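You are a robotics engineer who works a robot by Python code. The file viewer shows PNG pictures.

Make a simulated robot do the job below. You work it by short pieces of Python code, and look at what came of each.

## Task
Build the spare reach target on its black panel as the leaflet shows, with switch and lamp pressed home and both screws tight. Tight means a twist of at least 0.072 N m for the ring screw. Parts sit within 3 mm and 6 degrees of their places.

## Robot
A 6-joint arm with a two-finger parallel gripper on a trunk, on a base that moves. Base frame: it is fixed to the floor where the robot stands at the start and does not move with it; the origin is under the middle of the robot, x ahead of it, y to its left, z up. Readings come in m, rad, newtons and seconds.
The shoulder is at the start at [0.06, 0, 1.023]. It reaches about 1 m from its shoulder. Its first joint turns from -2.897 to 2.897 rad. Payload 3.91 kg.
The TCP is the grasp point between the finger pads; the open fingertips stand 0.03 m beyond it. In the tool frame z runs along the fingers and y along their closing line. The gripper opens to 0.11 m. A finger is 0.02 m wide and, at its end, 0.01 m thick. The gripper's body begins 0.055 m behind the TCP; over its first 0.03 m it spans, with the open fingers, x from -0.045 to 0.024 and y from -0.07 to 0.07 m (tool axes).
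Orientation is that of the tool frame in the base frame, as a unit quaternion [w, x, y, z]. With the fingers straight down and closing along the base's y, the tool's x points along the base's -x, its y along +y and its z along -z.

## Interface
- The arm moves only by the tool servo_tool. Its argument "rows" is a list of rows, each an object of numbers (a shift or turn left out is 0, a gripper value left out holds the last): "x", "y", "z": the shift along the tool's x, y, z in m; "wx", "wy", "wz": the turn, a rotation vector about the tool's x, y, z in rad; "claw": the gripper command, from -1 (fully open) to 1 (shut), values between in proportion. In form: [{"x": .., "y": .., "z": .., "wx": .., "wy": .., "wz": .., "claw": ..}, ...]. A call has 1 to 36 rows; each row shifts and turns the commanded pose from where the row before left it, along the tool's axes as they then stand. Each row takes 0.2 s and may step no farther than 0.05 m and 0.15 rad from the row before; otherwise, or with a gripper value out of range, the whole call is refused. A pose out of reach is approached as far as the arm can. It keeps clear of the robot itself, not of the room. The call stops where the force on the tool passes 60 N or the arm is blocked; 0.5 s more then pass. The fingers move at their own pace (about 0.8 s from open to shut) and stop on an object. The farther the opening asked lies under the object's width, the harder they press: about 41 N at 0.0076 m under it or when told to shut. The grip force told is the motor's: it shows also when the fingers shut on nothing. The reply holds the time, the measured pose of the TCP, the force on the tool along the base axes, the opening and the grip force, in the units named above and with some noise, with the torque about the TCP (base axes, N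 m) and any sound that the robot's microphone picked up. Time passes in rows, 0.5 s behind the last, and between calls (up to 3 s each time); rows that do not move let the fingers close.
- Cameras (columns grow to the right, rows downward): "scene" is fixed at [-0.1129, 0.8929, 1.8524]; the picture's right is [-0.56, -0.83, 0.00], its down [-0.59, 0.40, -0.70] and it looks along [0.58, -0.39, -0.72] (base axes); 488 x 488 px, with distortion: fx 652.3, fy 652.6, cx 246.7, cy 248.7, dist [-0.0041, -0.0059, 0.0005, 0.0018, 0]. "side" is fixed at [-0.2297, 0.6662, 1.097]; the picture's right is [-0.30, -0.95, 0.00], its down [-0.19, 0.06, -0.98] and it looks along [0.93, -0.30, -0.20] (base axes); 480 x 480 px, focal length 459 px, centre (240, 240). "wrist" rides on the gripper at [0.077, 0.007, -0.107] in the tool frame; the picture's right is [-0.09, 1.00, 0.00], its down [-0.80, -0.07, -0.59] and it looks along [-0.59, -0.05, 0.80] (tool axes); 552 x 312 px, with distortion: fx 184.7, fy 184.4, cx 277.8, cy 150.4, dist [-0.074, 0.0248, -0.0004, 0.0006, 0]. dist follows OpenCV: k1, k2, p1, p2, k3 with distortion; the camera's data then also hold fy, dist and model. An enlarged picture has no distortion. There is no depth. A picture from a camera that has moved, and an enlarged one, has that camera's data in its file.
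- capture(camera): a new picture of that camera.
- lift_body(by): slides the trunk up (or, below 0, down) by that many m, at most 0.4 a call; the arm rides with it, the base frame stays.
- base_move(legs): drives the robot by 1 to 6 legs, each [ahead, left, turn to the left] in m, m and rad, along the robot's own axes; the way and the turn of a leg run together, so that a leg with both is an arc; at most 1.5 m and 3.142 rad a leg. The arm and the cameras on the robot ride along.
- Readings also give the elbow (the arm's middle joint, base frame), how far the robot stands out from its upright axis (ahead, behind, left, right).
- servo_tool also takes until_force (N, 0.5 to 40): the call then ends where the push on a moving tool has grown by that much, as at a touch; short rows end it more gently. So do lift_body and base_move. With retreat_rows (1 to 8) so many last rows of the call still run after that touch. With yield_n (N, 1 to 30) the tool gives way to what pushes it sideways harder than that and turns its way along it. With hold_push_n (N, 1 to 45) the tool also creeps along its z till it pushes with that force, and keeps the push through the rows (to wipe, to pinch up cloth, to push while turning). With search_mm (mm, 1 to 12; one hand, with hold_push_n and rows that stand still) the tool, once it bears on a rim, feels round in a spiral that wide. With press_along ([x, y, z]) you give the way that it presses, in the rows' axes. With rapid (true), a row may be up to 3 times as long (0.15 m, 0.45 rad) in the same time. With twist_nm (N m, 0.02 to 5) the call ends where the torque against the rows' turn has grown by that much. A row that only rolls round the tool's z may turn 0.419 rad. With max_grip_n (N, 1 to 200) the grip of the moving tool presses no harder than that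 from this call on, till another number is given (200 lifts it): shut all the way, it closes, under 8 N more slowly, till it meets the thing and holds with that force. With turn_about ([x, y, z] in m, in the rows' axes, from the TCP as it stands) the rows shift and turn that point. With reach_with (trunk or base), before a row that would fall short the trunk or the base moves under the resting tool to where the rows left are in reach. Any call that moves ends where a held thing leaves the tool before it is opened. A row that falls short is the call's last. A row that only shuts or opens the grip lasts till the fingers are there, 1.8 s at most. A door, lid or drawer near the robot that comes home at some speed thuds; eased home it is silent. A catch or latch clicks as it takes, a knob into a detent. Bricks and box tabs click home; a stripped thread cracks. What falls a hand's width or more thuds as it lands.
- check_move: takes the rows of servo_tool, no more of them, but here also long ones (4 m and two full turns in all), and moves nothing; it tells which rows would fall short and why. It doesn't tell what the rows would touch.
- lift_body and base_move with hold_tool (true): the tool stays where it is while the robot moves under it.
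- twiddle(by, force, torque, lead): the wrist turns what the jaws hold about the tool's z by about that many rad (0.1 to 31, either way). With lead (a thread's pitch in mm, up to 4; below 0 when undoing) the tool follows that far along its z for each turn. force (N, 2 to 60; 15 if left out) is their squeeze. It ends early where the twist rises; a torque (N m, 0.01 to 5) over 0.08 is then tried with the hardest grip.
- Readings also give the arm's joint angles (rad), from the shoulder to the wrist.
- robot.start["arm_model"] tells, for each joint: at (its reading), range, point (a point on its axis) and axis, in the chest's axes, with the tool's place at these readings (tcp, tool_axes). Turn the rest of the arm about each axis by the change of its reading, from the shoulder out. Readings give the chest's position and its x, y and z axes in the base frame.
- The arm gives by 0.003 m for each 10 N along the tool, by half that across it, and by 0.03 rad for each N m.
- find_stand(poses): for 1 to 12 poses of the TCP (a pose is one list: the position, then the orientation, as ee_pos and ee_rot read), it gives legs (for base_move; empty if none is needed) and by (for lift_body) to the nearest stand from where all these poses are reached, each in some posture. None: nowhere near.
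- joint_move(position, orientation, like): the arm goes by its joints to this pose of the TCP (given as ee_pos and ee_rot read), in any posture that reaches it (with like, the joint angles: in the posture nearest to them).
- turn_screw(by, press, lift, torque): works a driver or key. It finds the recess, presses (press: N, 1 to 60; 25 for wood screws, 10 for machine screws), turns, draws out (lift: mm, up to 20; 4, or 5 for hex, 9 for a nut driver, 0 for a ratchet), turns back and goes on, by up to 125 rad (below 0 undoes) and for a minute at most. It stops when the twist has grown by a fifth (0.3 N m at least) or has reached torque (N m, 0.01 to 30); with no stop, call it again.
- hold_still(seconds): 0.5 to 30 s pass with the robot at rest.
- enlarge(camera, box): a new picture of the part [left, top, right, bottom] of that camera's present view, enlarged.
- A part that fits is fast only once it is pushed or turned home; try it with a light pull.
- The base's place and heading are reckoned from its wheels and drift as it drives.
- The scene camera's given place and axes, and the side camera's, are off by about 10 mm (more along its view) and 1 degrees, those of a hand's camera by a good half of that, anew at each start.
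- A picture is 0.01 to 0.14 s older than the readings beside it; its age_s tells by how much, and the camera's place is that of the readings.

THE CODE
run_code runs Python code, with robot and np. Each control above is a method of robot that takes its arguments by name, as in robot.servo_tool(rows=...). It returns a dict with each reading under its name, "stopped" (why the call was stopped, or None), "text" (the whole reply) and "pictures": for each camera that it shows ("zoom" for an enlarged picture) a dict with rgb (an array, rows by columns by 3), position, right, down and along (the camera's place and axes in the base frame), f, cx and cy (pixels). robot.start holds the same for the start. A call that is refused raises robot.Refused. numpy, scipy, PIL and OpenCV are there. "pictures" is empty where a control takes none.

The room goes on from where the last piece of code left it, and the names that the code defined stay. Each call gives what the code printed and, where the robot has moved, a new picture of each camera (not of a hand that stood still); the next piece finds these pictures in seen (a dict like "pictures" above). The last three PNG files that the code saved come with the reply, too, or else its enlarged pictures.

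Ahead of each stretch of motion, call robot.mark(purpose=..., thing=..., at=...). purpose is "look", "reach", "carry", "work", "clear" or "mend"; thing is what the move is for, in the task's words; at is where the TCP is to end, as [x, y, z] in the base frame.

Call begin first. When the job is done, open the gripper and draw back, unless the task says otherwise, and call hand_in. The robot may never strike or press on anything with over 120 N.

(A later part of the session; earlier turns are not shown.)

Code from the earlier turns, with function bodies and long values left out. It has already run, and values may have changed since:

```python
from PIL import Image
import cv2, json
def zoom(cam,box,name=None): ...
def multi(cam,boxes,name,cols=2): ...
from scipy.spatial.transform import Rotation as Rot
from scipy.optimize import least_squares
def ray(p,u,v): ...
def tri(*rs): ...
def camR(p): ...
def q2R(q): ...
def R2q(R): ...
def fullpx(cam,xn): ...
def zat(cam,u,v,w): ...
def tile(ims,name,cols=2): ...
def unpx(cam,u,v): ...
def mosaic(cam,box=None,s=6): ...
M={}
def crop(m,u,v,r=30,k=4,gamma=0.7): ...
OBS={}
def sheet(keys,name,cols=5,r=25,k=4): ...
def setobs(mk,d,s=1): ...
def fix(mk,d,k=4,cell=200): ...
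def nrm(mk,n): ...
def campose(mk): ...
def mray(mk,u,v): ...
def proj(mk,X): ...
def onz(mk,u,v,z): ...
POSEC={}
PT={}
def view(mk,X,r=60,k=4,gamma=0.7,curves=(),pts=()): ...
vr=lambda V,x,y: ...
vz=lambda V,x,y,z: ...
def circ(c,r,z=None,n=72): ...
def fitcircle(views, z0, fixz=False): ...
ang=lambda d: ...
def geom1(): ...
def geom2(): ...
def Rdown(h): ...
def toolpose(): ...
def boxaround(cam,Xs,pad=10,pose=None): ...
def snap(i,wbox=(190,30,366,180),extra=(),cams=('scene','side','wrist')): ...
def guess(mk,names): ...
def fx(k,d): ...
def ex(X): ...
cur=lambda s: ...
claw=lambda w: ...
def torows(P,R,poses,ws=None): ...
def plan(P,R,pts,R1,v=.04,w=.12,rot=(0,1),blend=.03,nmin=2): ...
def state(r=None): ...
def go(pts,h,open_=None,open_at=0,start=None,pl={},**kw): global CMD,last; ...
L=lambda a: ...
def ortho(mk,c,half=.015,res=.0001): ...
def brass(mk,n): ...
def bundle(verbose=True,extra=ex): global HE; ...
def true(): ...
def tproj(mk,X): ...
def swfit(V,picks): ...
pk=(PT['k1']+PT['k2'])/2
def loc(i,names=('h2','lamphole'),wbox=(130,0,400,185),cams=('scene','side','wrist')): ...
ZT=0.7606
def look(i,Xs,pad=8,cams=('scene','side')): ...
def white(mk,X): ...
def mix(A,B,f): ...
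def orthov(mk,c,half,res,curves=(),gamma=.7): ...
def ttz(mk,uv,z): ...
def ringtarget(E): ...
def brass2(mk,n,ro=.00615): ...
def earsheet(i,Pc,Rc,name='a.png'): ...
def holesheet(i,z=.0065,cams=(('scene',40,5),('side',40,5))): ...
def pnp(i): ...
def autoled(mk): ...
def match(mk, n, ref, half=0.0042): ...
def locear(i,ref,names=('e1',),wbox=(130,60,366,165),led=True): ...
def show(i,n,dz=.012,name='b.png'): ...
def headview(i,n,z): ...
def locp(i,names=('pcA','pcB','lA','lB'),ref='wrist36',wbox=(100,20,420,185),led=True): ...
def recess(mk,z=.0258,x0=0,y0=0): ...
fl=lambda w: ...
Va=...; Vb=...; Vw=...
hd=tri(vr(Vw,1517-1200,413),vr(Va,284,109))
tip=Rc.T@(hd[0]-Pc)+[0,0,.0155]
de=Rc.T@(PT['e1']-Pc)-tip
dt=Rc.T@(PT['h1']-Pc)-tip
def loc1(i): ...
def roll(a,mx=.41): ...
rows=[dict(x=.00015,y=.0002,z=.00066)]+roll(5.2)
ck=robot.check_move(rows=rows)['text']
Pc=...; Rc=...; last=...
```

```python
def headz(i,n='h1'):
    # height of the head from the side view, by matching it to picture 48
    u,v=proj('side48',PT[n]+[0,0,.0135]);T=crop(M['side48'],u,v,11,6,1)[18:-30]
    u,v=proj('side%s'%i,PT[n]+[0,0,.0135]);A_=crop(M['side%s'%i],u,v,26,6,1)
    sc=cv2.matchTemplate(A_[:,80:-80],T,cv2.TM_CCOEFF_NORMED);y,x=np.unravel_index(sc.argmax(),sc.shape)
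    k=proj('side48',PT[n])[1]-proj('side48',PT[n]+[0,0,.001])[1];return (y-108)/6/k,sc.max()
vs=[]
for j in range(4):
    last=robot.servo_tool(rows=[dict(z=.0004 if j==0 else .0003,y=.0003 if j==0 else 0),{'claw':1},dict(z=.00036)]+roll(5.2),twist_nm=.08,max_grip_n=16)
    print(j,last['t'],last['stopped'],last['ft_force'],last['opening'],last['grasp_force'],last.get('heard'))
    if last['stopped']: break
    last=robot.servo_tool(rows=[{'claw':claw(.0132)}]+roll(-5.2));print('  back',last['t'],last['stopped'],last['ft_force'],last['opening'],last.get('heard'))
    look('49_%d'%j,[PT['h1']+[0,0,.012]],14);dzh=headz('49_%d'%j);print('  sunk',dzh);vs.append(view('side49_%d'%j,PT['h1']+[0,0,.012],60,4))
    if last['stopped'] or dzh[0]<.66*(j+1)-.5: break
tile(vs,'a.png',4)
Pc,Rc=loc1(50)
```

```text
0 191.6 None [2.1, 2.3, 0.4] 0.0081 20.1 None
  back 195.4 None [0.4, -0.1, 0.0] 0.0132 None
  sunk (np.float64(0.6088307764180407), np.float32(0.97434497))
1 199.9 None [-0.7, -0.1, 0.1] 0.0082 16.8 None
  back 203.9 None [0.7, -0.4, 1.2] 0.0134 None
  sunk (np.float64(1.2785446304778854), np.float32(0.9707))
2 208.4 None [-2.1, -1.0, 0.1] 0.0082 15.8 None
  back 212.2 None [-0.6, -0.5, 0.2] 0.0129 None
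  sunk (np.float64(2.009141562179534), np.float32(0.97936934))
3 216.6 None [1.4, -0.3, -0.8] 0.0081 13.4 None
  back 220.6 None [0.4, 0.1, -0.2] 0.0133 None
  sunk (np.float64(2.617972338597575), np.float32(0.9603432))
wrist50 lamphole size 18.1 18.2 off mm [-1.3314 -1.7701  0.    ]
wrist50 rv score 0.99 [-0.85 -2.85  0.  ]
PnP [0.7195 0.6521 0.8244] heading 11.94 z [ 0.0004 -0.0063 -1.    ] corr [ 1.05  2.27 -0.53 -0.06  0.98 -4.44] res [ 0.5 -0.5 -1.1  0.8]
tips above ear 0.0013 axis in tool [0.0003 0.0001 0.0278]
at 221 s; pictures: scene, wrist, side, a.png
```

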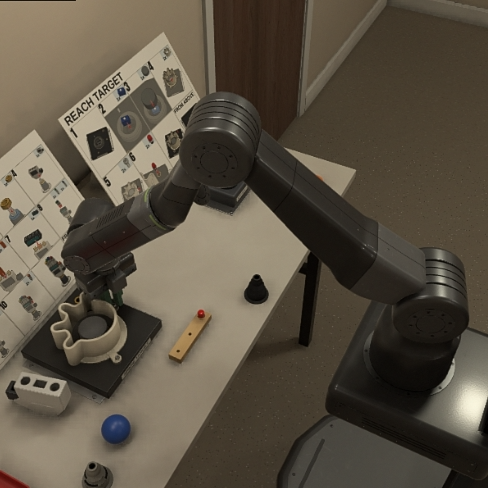

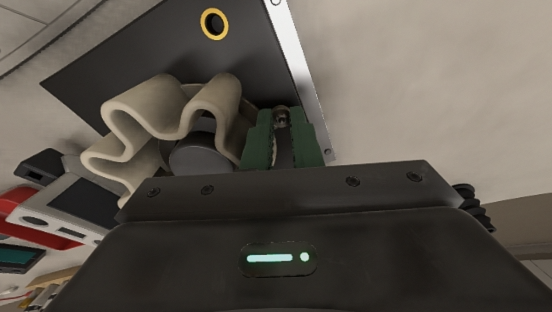

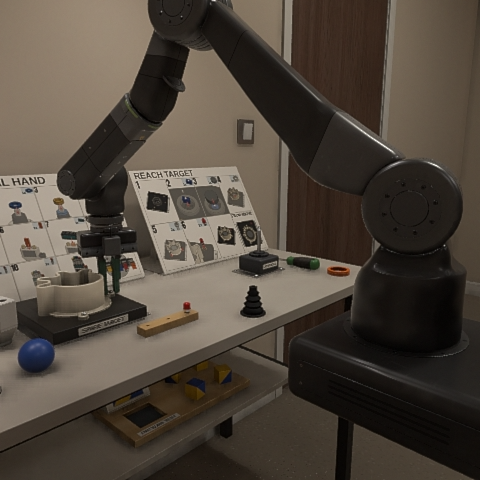

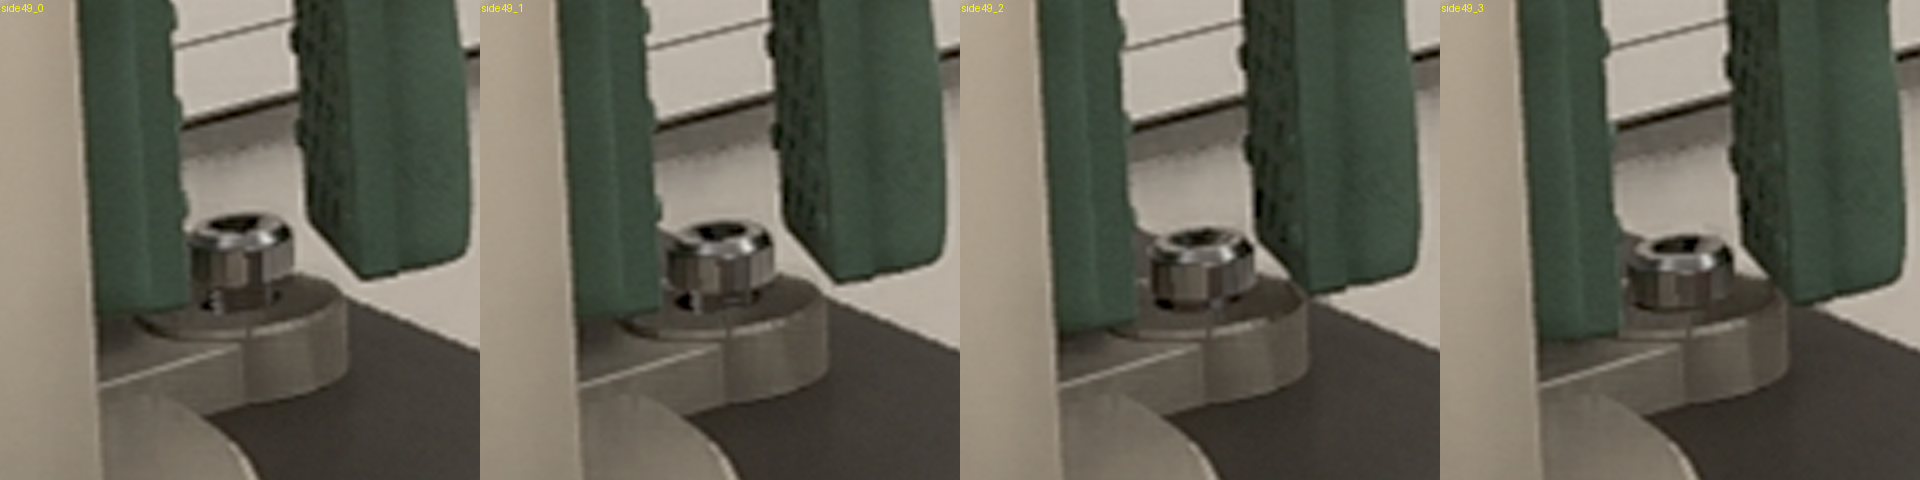

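```python
rows=[dict(z=.0002),{'claw':1},dict(z=.0003)]+[dict(wz=w) for w in(.16,.32,.4,.4,.4,.4,.35,.3,.25,.2)]+[dict(wz=.14)]*16
print(len(rows),sum(r.get('wz',0) for r in rows),robot.check_move(rows=rows)['text'])
last=robot.servo_tool(rows=rows,twist_nm=.08,max_grip_n=200);state(last)
P,R=snap(51,wbox=(190,60,366,160))
tile([recess('wrist51'),view('side51',PT['h1']+[0,0,.012],50,4)],'a.png')
```

```text
29 5.42 every row is in reach
t: 227.0
ee_pos: [0.7205, 0.6507, 0.8235]
ee_rot: [0.0, 0.86, 0.51, 0.001]
ft_force: [2.7, -0.7, 0.2]
ft_torque: [0.01, -0.07, 0.02]
opening: 0.0072
grasp_force: 41.0
joint angles: [-0.323, 1.004, 0.0, 1.248, -0.002, 0.885, 2.894]
joints allow a turn about the tool's z of: [0.0, -5.76]
trunk travel left (down, up): [-0.438, 0.102]
chest position: [0.2223, 0.2387, 1.0237]
POSE [0.7212 0.6503 0.8249] heading 61.52 z axis [ 0.003  -0.0008 -1.    ]
at 227 s; pictures: scene, wrist, side, a.png
```

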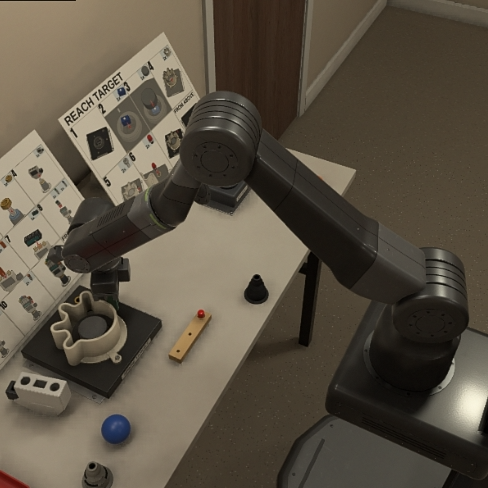

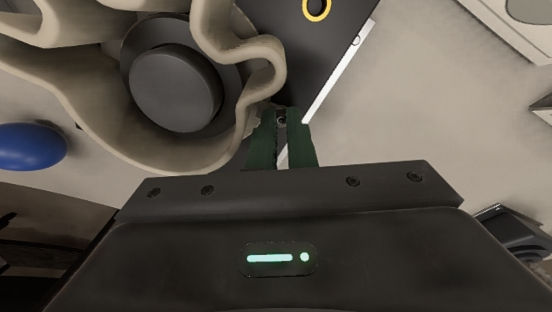

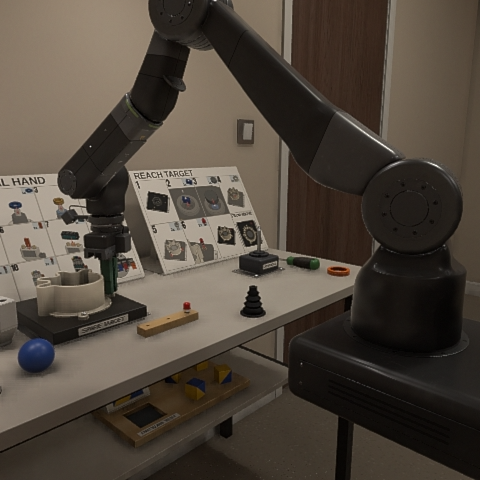

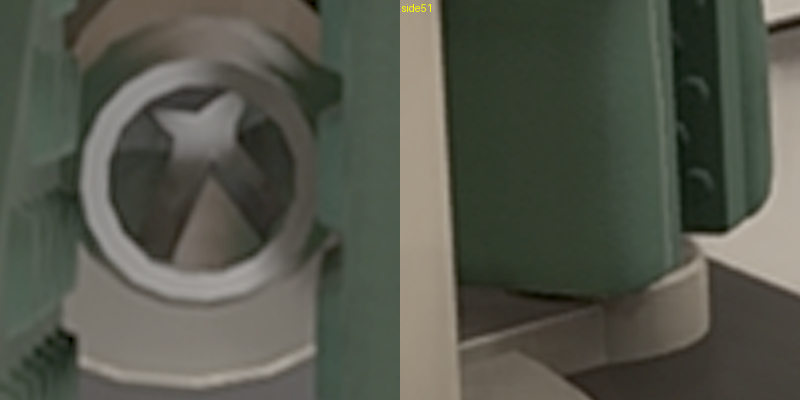

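```python
last=robot.servo_tool(rows=[{'claw':claw(.0132)}]+roll(-4.0));state(last)
P,R=snap(52,wbox=(190,60,366,160))
last=robot.servo_tool(rows=[{'claw':1}]+[dict(wz=.07)]*32,twist_nm=.1);state(last)
P,R=snap(53,wbox=(190,60,366,160))
tile([recess('wrist52'),view('side52',PT['h1']+[0,0,.012],50,4),recess('wrist53'),view('side53',PT['h1']+[0,0,.012],50,4)],'a.png',4)
```

```text
t: 230.5
ee_pos: [0.7194, 0.6508, 0.823]
ee_rot: [0.002, 0.823, -0.568, -0.001]
ft_force: [0.3, -0.1, 0.0]
ft_torque: [0.0, 0.01, -0.03]
opening: 0.0133
grasp_force: 0.0
joint angles: [-0.325, 1.009, 0.0, 1.241, 0.0, 0.897, -1.112]
joints allow a turn about the tool's z of: [4.014, -1.92]
trunk travel left (down, up): [-0.438, 0.102]
chest position: [0.222, 0.2389, 1.0237]
POSE [0.7182 0.6523 0.8239] heading 290.91 z axis [-0.0055 -0.0047 -1.    ]
t: 235.5
ee_pos: [0.7198, 0.6505, 0.8238]
ee_rot: [0.0, -0.517, 0.856, 0.0]
ft_force: [1.2, 0.6, 0.9]
ft_torque: [-0.01, 0.02, -0.01]
opening: 0.0072
grasp_force: 40.7
joint angles: [-0.323, 1.005, 0.0, 1.246, 0.0, 0.888, -0.264]
joints allow a turn about the tool's z of: [3.142, -2.618]
trunk travel left (down, up): [-0.438, 0.102]
chest position: [0.222, 0.2389, 1.0237]
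stopped in row 14: the torque grew by the amount asked; the commanded pose is now the measured one
POSE [0.7204 0.6521 0.8243] heading 242.29 z axis [ 0.0019 -0.0008 -1.    ]
at 235 s; pictures: scene, wrist, side, a.png
```

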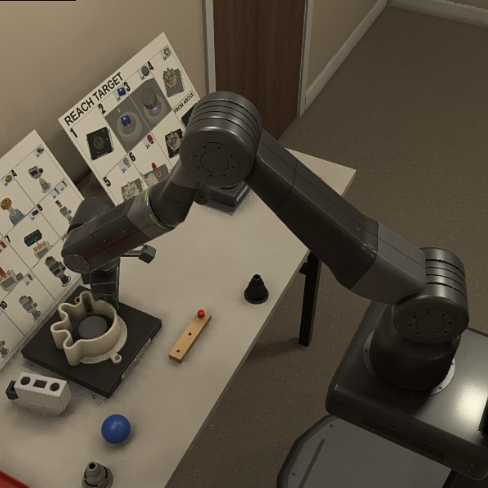

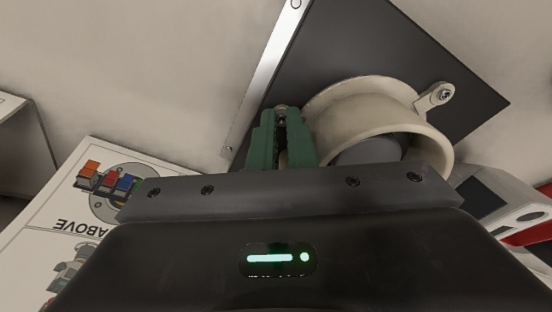

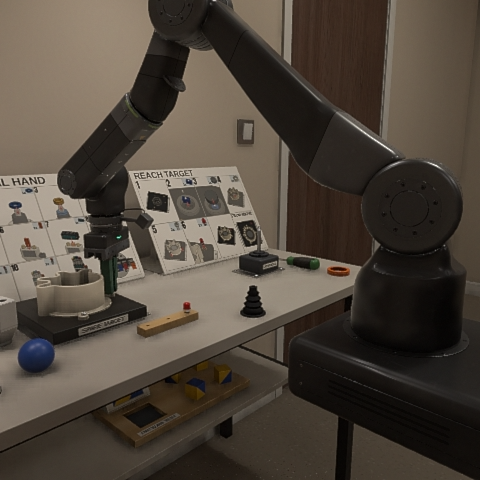

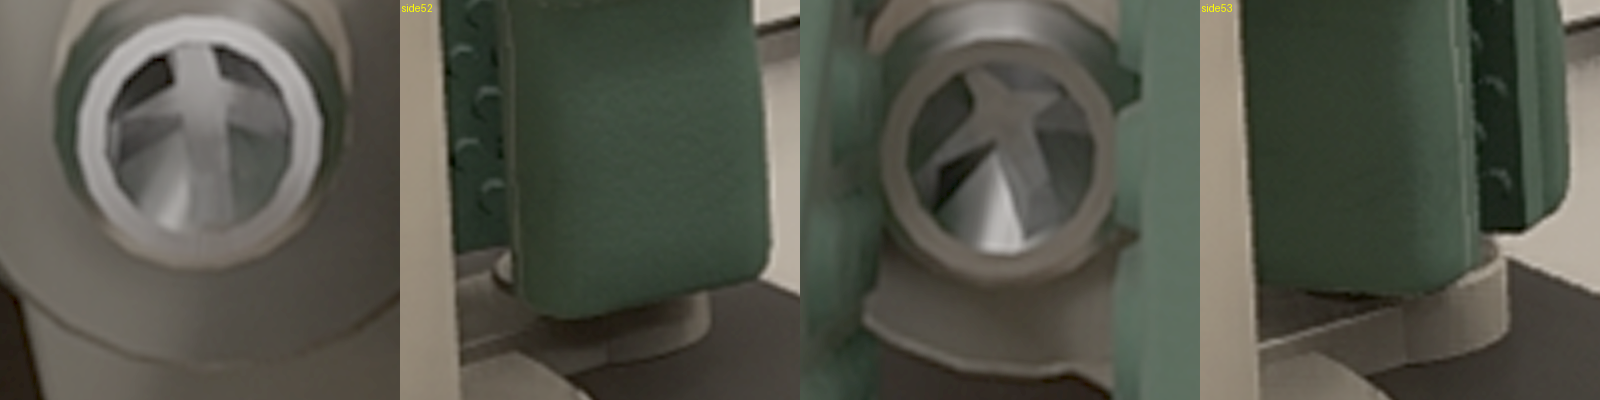

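```python
last=robot.servo_tool(rows=[dict(wz=.025)]*18,twist_nm=.13);state(last)
P,R=snap(54,wbox=(190,60,366,160),cams=('wrist',))
tile([recess('wrist53'),recess('wrist54')],'a.png',2)
```

```text
t: 238.6
ee_pos: [0.7197, 0.6503, 0.8239]
ee_rot: [0.002, -0.451, 0.892, 0.001]
ft_force: [0.3, -0.6, 0.0]
ft_torque: [0.04, 0.0, 0.01]
opening: 0.0073
grasp_force: 41.2
joint angles: [-0.323, 1.004, 0.0, 1.25, 0.0, 0.881, -0.115]
joints allow a turn about the tool's z of: [3.142, -2.793]
trunk travel left (down, up): [-0.438, 0.102]
chest position: [0.222, 0.2388, 1.0237]
stopped in row 8: the torque grew by the amount asked; the commanded pose is now the measured one
POSE [0.7193 0.652  0.825 ] heading 233.67 z axis [ 0.0039  0.0041 -1.    ]
at 239 s; pictures: scene, wrist, side, a.png
```

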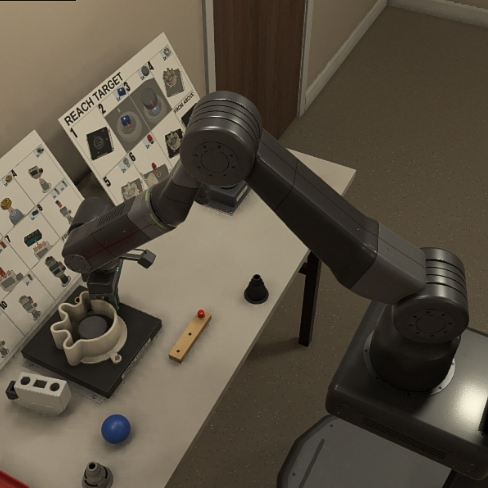

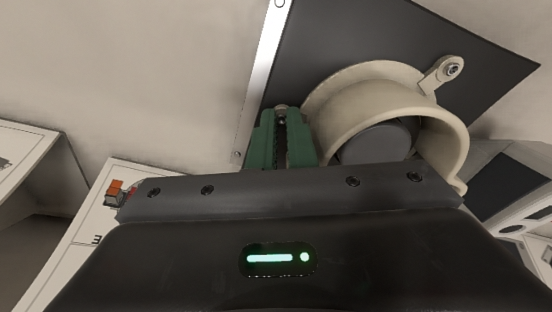

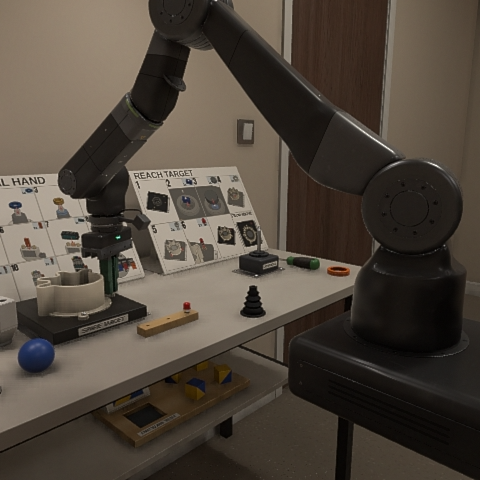

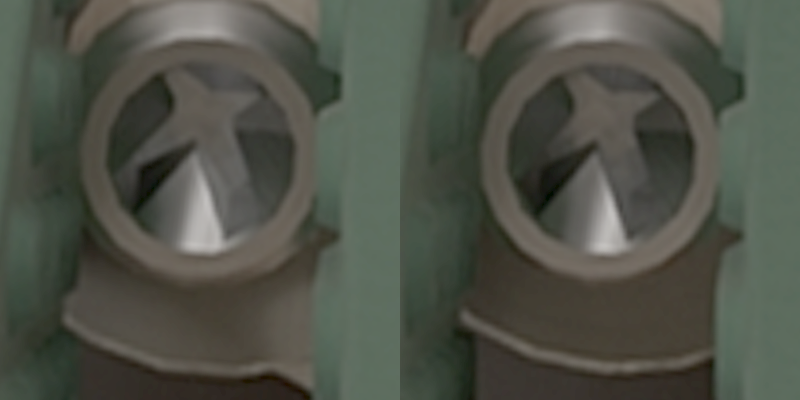

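```python
V=dict(mk='wrist43',px=lambda x,y:(x,y))
lc=fitcircle([(V,[(452,250),(457,220),(476,193),(515,179),(553,188),(575,213),(582,245),(579,272)])],.7844,True);print(lc)
PT['lamp']=lc[0]
robot.mark(purpose='clear',thing='second ring screw',at=L(PT['h1']+[0,0,.06]))
last=robot.servo_tool(rows=[{'claw':claw(.0132)}]);state(last)
S=(np.array([.7197,.6520,.8245]),Rot.from_rotvec([.002,-.002,0]).as_matrix()@Rdown(233.7))
lg=PT['lamp']+[0,0,.031]
robot.mark(purpose='reach',thing='lamp',at=L(lg))
go([S[0]+[.001,-.002,.032],np.r_[lg[:2],.852],lg+[0,0,.018]],222,open_=.026,open_at=5,start=S,pl=dict(v=.032,rot=(.2,.92),blend=.016))
P,R=snap(55,wbox=(190,20,400,175),extra=list(circ(pk,.1)))
autoled('side55');match('wrist55','wA','wrist43',.005);match('wrist55','wB','wrist43',.005)
sheet([(k,n) for k in('wrist55','side55') for n in OBS[k]],'a.png',r=50,k=3,cols=3)
Pc,Rc=pnp(55);print('collar in tool',Rc.T@(PT['lamp']-Pc))
fl=lambda w:[[Pc+Rc@np.array([x,s*(w/2+.001),z]) for x,z in((.0095,0),(.0095,.03),(-.0095,.03),(-.0095,0))] for s in(1,-1)]
cc=[circ(PT['lamp'],.0079)]
tile([view('wrist55',PT['lamp'],120,2,curves=cc),view('side55',PT['lamp']+[0,0,.01],80,3,curves=fl(.026)+cc),view('scene55',PT['lamp']+[0,0,.01],80,3,curves=fl(.026)+cc)],'b.png',3)
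tile(holesheet(55),'c.png',4)
```

```text
(array([0.6072, 0.5118, 0.7844]), np.float64(0.00790505206190208), np.float64(0.00020639672459221107))
t: 239.5
ee_pos: [0.7194, 0.6505, 0.8241]
ee_rot: [0.001, -0.451, 0.892, 0.001]
ft_force: [-0.2, -0.2, -0.4]
mean force: [0.64, -0.27, -0.17]
ft_torque: [0.01, -0.02, 0.02]
opening: 0.0137
grasp_force: 0.0
joint angles: [-0.323, 1.004, 0.0, 1.25, 0.0, 0.883, -0.115]
joints allow a turn about the tool's z of: [3.142, -2.793]
trunk travel left (down, up): [-0.438, 0.102]
chest position: [0.2219, 0.2388, 1.0237]
POSE [0.719  0.6522 0.8253] heading 233.72 z axis [ 0.0033  0.0034 -1.    ]
t: 241.6
ee_pos: [0.6066, 0.5103, 0.8312]
ee_rot: [0.003, -0.356, 0.934, -0.001]
ft_force: [-0.6, 0.8, 0.0]
ft_torque: [0.01, 0.0, -0.02]
opening: 0.0267
grasp_force: 0.0
joint angles: [-0.291, 0.759, 0.0, 1.831, -0.005, 0.548, 0.065]
joints allow a turn about the tool's z of: [2.967, -2.967]
trunk travel left (down, up): [-0.438, 0.102]
chest position: [0.2217, 0.2384, 1.0237]
POSE [0.6074 0.5117 0.8333] heading 221.98 z axis [ 0.0066  0.0009 -1.    ]
rows 9 err mm [ 0.1616 -0.0759 -0.1454] deg [ 0.0503 -0.3773 -0.0193]
wrist55 wA score 0.24 [ 4.  -2.1  0. ]
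wrist55 wB score 0.20 [-0.85  0.65  0.  ]
PnP [0.6065 0.5119 0.8322] heading 222.64 z [ 0.005   0.0082 -1.    ] corr [-0.9   0.18 -1.09  7.3   1.55 11.53] res [ 16.4  -6.3 -13.3   6.5  -2.3   0.6]
collar in tool [-0.     -0.0007  0.0478]
at 242 s; pictures: scene, wrist, side, a.png, b.png, c.png
```

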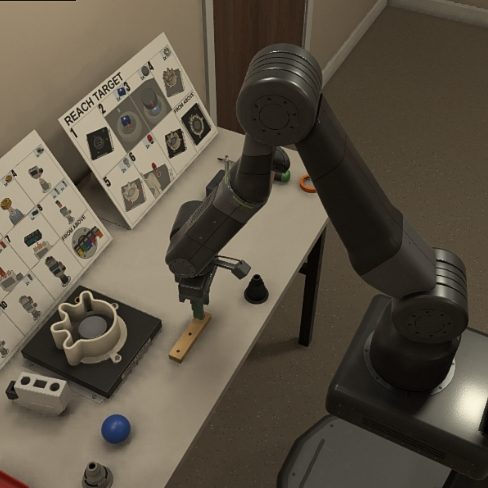

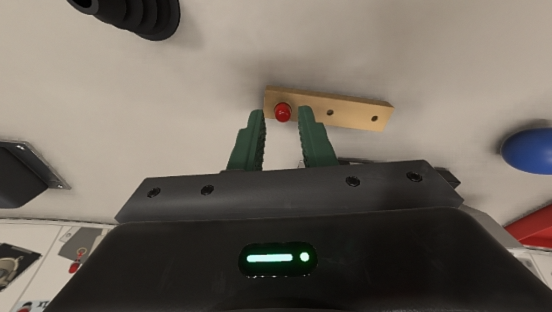

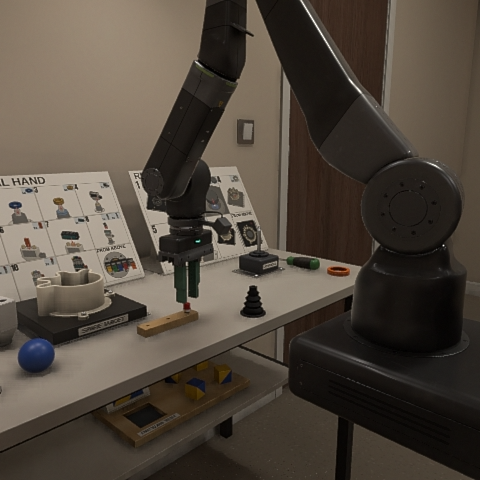

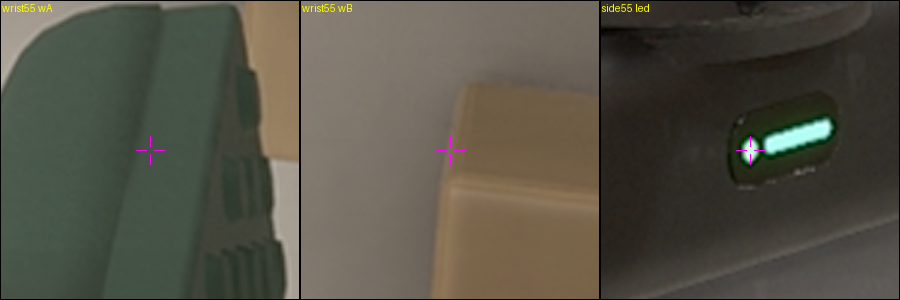

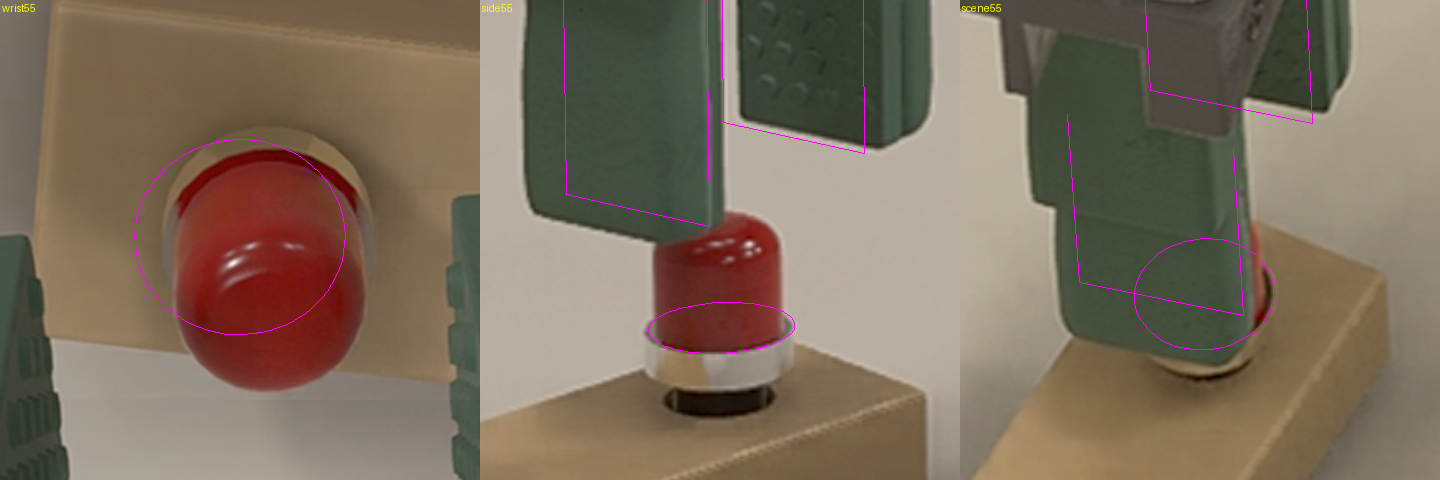

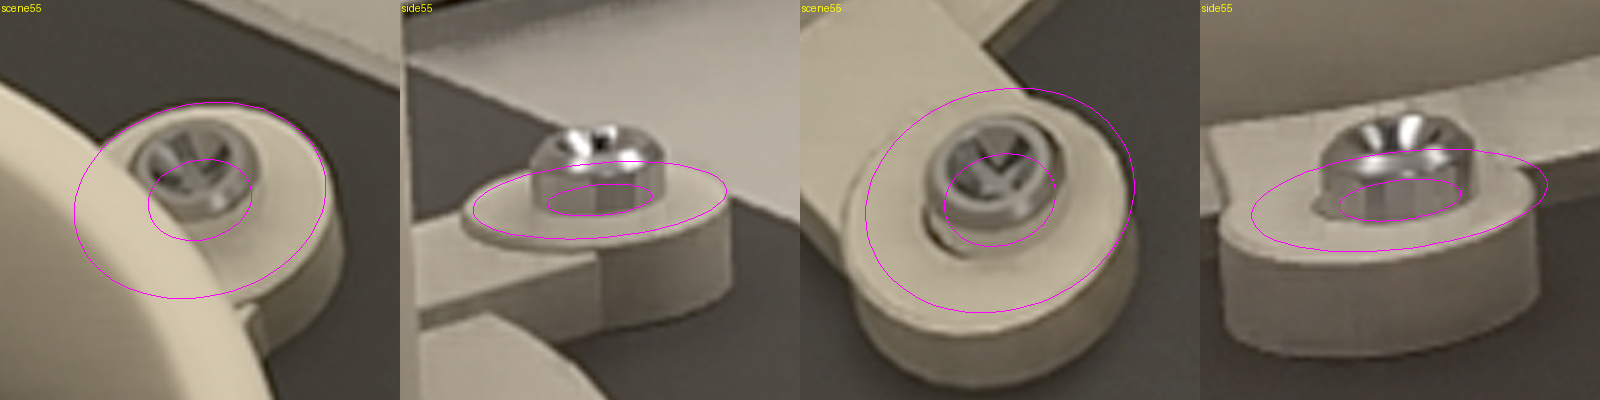

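```python
Vw=view('wrist55',PT['lamp'],120,2);uv=np.array(Vw['px'](268,238))
for c in('wrist','side','scene'): POSEC.pop(c+'55')
PT['lamp']=np.array([.6069,.5121,.7844])
autoled('side55');match('wrist55','wh','wrist43',.005);OBS['wrist55']['lamp']=uv
Pc,Rc=pnp(55);d=Rc.T@(PT['lamp']-Pc);print('collar in tool',d)
if np.hypot(*d[:2])<.003 and .046<d[2]<.051:
    dz=d[2]-.0308
    last=robot.servo_tool(rows=[dict(x=float(d[0]*.7),y=float(d[1]*.7),z=float(dz*.25)),dict(z=float(dz*.4)),dict(z=float(dz*.25)),dict(z=float(dz*.1))]);state(last)
    P,R=snap(56,wbox=(230,60,410,160));autoled('side56');match('wrist56','wh','wrist55',.005)
    Pc,Rc=pnp(56);d=Rc.T@(PT['lamp']-Pc);print('collar in tool',d)
    cc=[circ(PT['lamp'],.0079)]
    tile([view('wrist56',PT['lamp'],120,2,curves=cc),view('side56',PT['lamp']+[0,0,.005],80,3,curves=fl(.0267)+cc),view('scene56',PT['lamp']+[0,0,.005],80,3,curves=fl(.0267)+cc)],'b.png',3)
```

```text
wrist55 wh score 0.96 [0.1  2.25 0.  ]
PnP [0.6074 0.5107 0.8321] heading 222.07 z [ 0.0078  0.0014 -1.    ] corr [ 0.06 -1.01 -1.18  0.51 -1.21  1.55] res [-0.9 -1.   1.3  1.2 -0.7  0.2]
collar in tool [-0.0002  0.0016  0.0477]
t: 242.8
ee_pos: [0.6074, 0.5115, 0.8158]
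ee_rot: [0.003, -0.358, 0.934, 0.0]
ft_force: [0.8, 0.1, -0.8]
ft_torque: [0.04, -0.01, 0.0]
opening: 0.0267
grasp_force: 0.1
joint angles: [-0.293, 0.799, 0.0, 1.826, -0.007, 0.511, 0.066]
joints allow a turn about the tool's z of: [2.967, -2.967]
trunk travel left (down, up): [-0.438, 0.102]
chest position: [0.2216, 0.2383, 1.0237]
POSE [0.6087 0.5113 0.816 ] heading 221.97 z axis [ 0.0062  0.0006 -1.    ]
wrist56 wh score 1.00 [ 0.45 -1.9   0.  ]
PnP [0.6082 0.5127 0.8164] heading 221.96 z [ 0.0062  0.0015 -1.    ] corr [-0.52  1.37  0.43  0.95 -0.04 -0.26] res [ 0.2  0.2 -0.1 -0.2]
collar in tool [0.0015 0.0006 0.032 ]
at 243 s; pictures: scene, wrist, side, b.png
```

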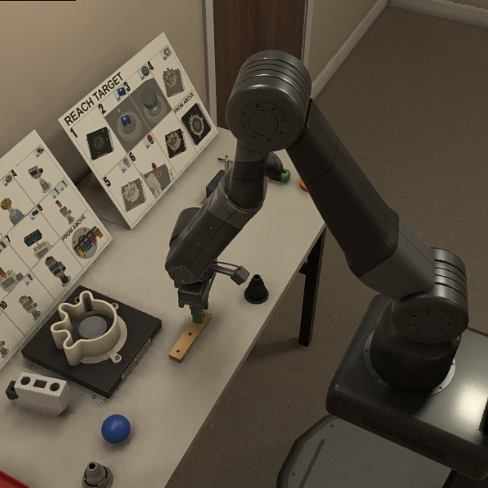

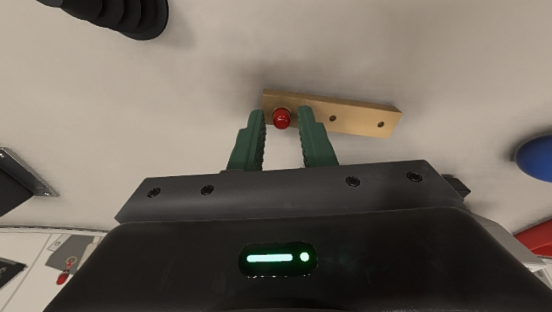

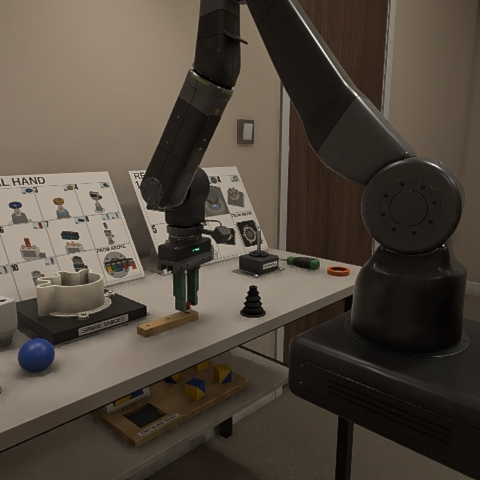

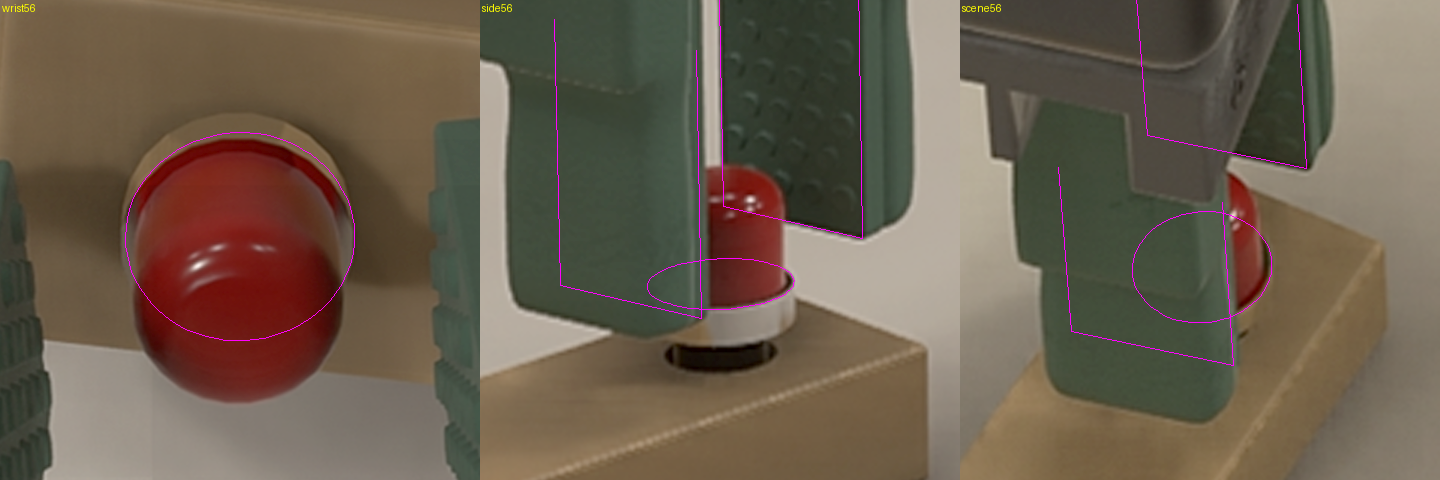

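```python
last=robot.servo_tool(rows=[dict(x=.0007,y=.0003,z=.0009),{'claw':1}],max_grip_n=30);state(last)
if .011<last['opening']<.0142:
    S=Pc+Rc@[.001,.0004,.0009]
    hv=PT['lamphole']+[0,0,.056]
    robot.mark(purpose='carry',thing='lamp',at=L(PT['lamphole']+[0,0,.035]))
    Rh=Rot.from_rotvec([0,-.003,0]).as_matrix()@Rdown(222)
    ps=[(S+[0,0,z],Rh) for z in(.003,.009,.018)]+plan(S+[0,0,.018],Rh,[S+[0,0,.075],np.r_[hv[:2],.91],hv],Rdown(218),v=.034,rot=(0,.9),blend=.028)
    last=robot.servo_tool(rows=torows(S,Rh,ps));CMD=ps[-1];state(last)
    P,R=snap(57,wbox=(130,0,420,185))
    im=Image.fromarray(M['wrist57']['rgb']);im.resize((im.width//2,im.height//2),Image.LANCZOS).save('a.png')
    c0=PT['lamphole']+[0,0,.016]
    Va=view('side57',c0,100,3);Vb=view('scene57',c0,100,3);Vw=view('wrist57',c0,120,2.5,.55);tile([Va,Vb,Vw],'b.png',3)
```

```text
t: 244.5
ee_pos: [0.607, 0.5118, 0.8147]
ee_rot: [0.005, -0.357, 0.934, 0.001]
ft_force: [1.3, -0.1, -0.4]
ft_torque: [-0.03, -0.03, 0.01]
opening: 0.0125
grasp_force: 24.7
joint angles: [-0.293, 0.801, 0.0, 1.829, -0.003, 0.503, 0.065]
joints allow a turn about the tool's z of: [2.967, -2.967]
trunk travel left (down, up): [-0.438, 0.102]
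chest position: [0.2216, 0.2383, 1.0237]
POSE [0.6071 0.5127 0.8161] heading 221.85 z axis [ 0.0057  0.0049 -1.    ]
t: 248.0
ee_pos: [0.7789, 0.7029, 0.8415]
ee_rot: [-0.001, -0.324, 0.946, 0.001]
ft_force: [-1.0, -0.5, -0.6]
ft_torque: [0.0, -0.02, 0.01]
opening: 0.0125
grasp_force: 24.9
joint angles: [-0.311, 1.117, 0.0, 0.922, 0.003, 1.101, 0.148]
joints allow a turn about the tool's z of: [2.793, -3.142]
trunk travel left (down, up): [-0.438, 0.102]
chest position: [0.2222, 0.239, 1.0237]
POSE [0.7799 0.7041 0.8437] heading 217.85 z axis [-0.0009  0.0037 -1.    ]
at 248 s; pictures: scene, wrist, side, a.png, b.png
```

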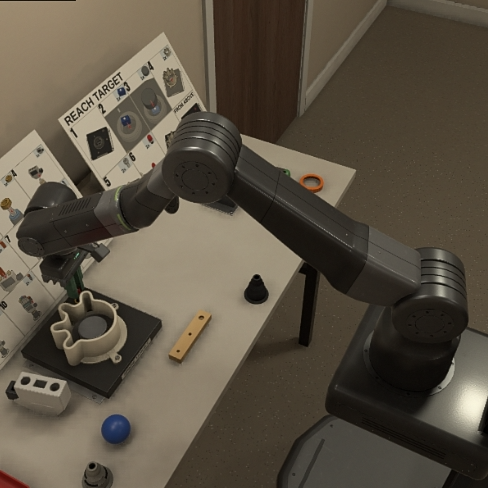

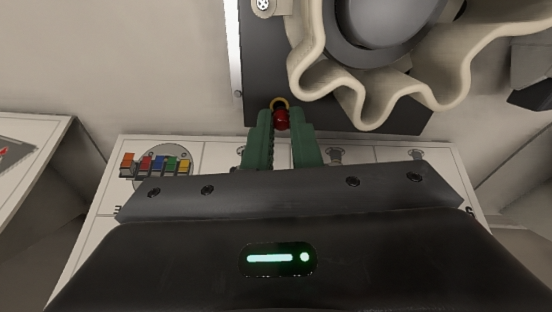

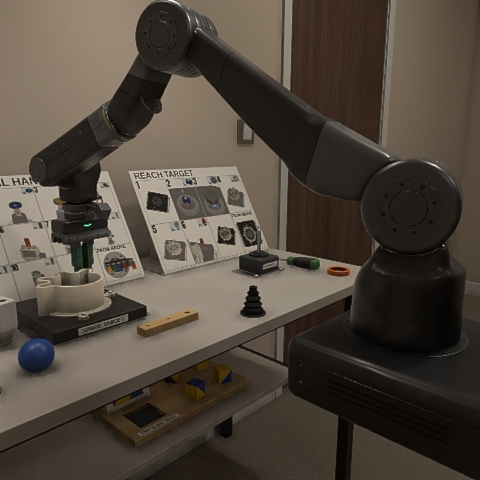

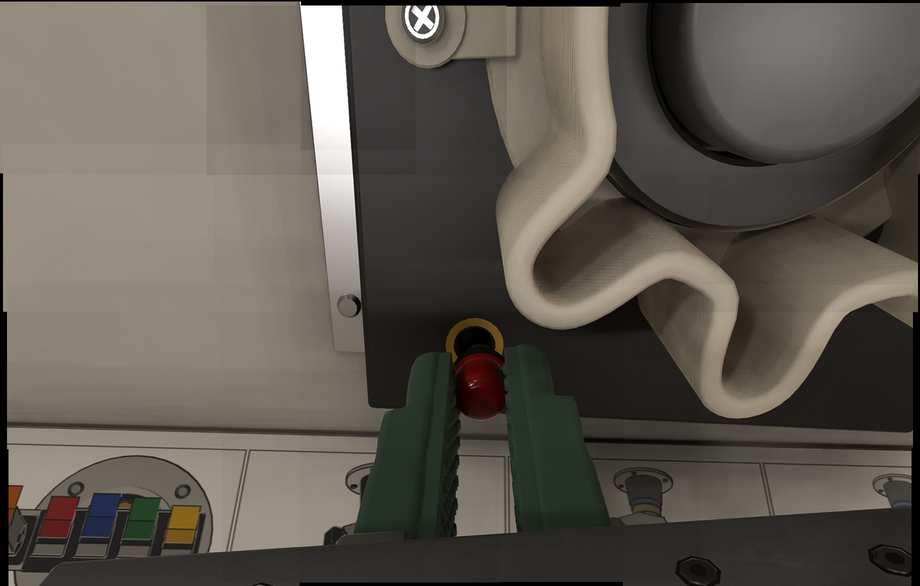

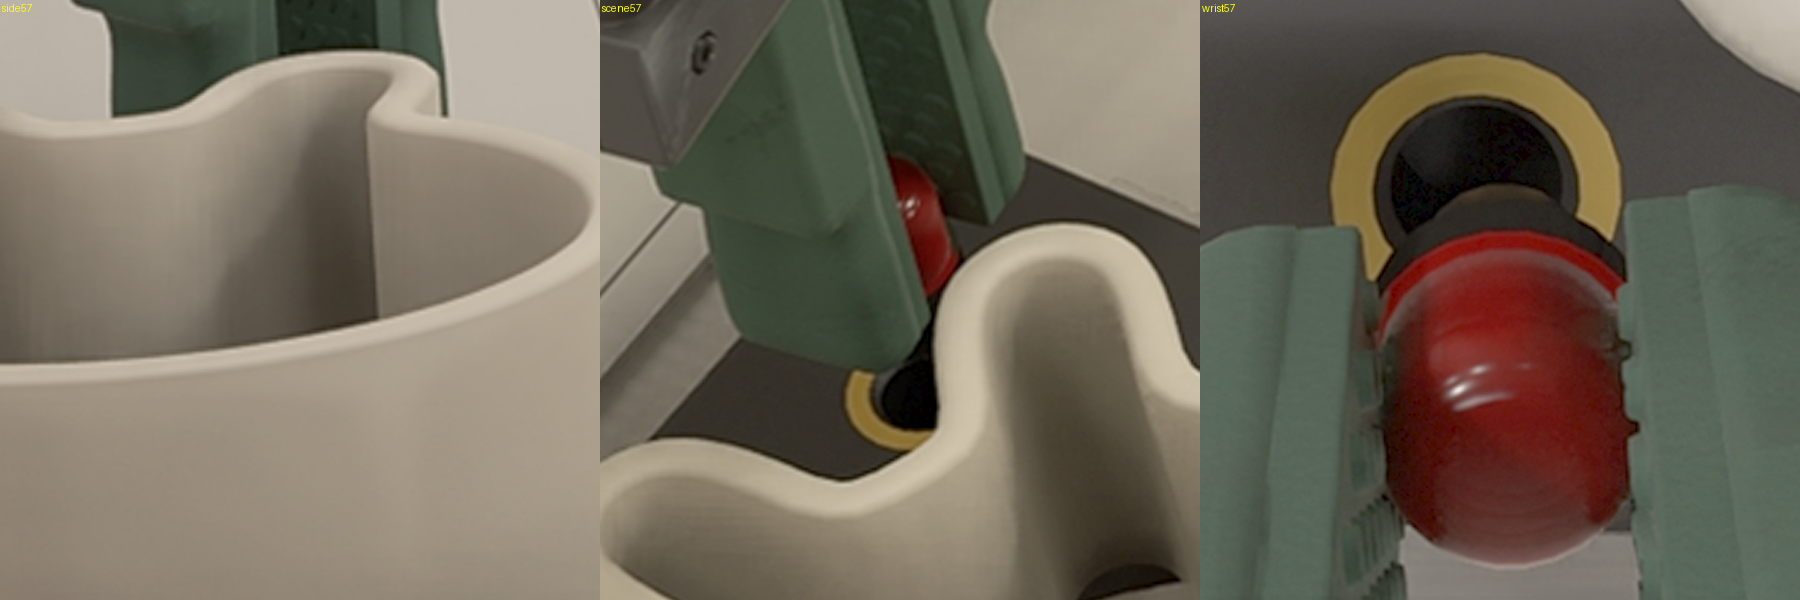

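```python
hc=fitcircle([(Vw,[(131,190),(150,122),(205,71),(278,54),(350,73),(402,125),(421,185)])],PT['lamphole'][2],True);print(hc)
PT['hd1']=PT['h1']+[0,0,.011]
OBS['wrist57']={'lamphole':proj('wrist57',hc[0]),'hd1':np.array([422*2+.5,19.5*2+.5])};autoled('side57');autoled('scene57')
sheet([(k,n) for k in('wrist57','side57','scene57') for n in OBS.get(k,{})],'a.png',r=75,k=2,cols=4)
Pc,Rc=pnp(57);dh=Rc.T@(PT['lamphole']-Pc);print('socket in tool',dh)
# lamp axis in the tool from the collar's lower rim and the stem's end
def tcirc(V,ps,z,r):
    Q=np.array([ttz(V['mk'],V['px'](*p),z) for p in ps]);s=least_squares(lambda c:np.linalg.norm(Q[:,:2]-c,axis=1)-r,[0,0]);return s.x,s.fun
for zc in(.030,.031,.032):
    print(zc,'collar low rim',tcirc(Vw,[(195,245),(235,214),(300,196),(360,205),(410,240)],zc+.004,.0079)[0],'cap far edge',tcirc(Vw,[(225,533),(265,558),(310,566),(355,555),(395,525)],zc-.0105,.0062)[0])
for zl in(.040,.042,.044,.046,.048): print(zl,'stem end',tcirc(Vw,[(250,199),(275,187),(300,184),(330,189),(350,199)],zl,.005)[0])
PT['rv2']=onz('wrist57',347.5*2+.5,306.5*2+.5,ZT+.0055)
```

```text
(array([0.7816, 0.7034, 0.7867]), np.float64(0.009117666837127487), np.float64(5.173443022830383e-05))
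PnP [0.7785 0.7049 0.8438] heading 217.88 z [-0.0014  0.0015 -1.    ] corr [-1.41  0.75  0.08 -2.18  0.49  0.37] res [ 0.4  2.  -0.5 -1.3  0.3 -1.6  0.7  0.5]
socket in tool [-0.0012 -0.0018  0.0571]
0.03 collar low rim [ 0.0011 -0.    ] cap far edge [ 0.0008 -0.0001]
0.031 collar low rim [ 0.0007 -0.    ] cap far edge [ 0.0002 -0.0001]
0.032 collar low rim [ 0.0002 -0.0001] cap far edge [-0.0004 -0.0001]
0.04 stem end [ 0.0021 -0.0002]
0.042 stem end [ 0.0012 -0.0002]
0.044 stem end [ 0.0004 -0.0003]
0.046 stem end [-0.0005 -0.0004]
0.048 stem end [-0.0013 -0.0004]
at 248 s; pictures: a.png
```

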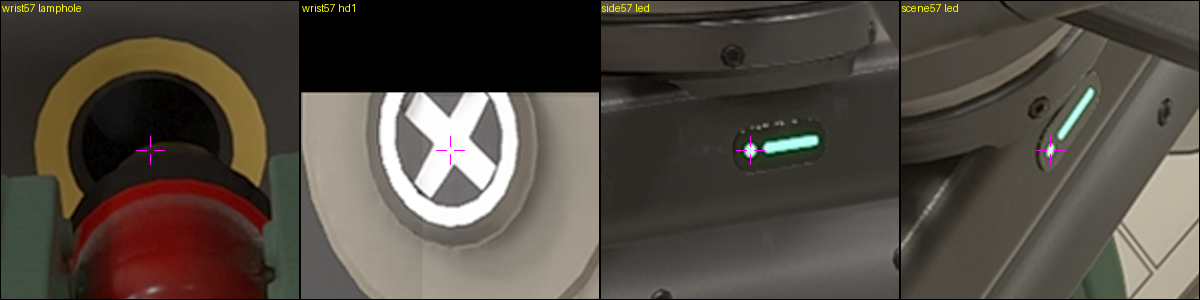

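```python
lo=np.array([.0005,-.0001,.044])
last=robot.servo_tool(rows=[dict(x=-.0012,y=-.0013,z=.003),dict(z=.004),dict(z=.0025),dict(z=.001)]);state(last)
def locl(i):
    snap(i,wbox=(190,0,366,160));autoled('side%s'%i);autoled('scene%s'%i);match('wrist%s'%i,'rv2','wrist57',.005)
    Pc,Rc=pnp(i);print('socket from stem end',Rc.T@(PT['lamphole']-Pc)-lo)
    c0=PT['lamphole']+[0,0,.008];cc=[circ(PT['lamphole'],.0091)]
    tile([view('scene%s'%i,c0,75,4,curves=cc),view('wrist%s'%i,c0,120,2.5,.55,curves=cc)],'b.png');return Pc,Rc
Pc,Rc=locl(58)
```

```text
t: 249.0
ee_pos: [0.7806, 0.7026, 0.8331]
ee_rot: [-0.001, -0.324, 0.946, 0.001]
ft_force: [0.4, -1.0, 0.6]
ft_torque: [-0.01, 0.0, -0.02]
opening: 0.0125
grasp_force: 24.4
joint angles: [-0.307, 1.136, 0.0, 0.915, 0.003, 1.089, 0.145]
joints allow a turn about the tool's z of: [2.793, -3.142]
trunk travel left (down, up): [-0.438, 0.102]
chest position: [0.2222, 0.239, 1.0237]
POSE [0.7826 0.7033 0.8331] heading 217.91 z axis [-0.0022  0.0024 -1.    ]
wrist58 rv2 score 1.00 [ 1.85 -1.1   0.  ]
PnP [0.7811 0.7045 0.8326] heading 217.89 z [-0.0031  0.0017 -1.    ] corr [-1.53  1.17 -0.43 -0.67  0.98 -0.44] res [ 0.  -0.3  0.4 -0.2  0.   0.3]
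socket from stem end [0.0001 0.0002 0.002 ]
at 249 s; pictures: scene, wrist, side, b.png
```

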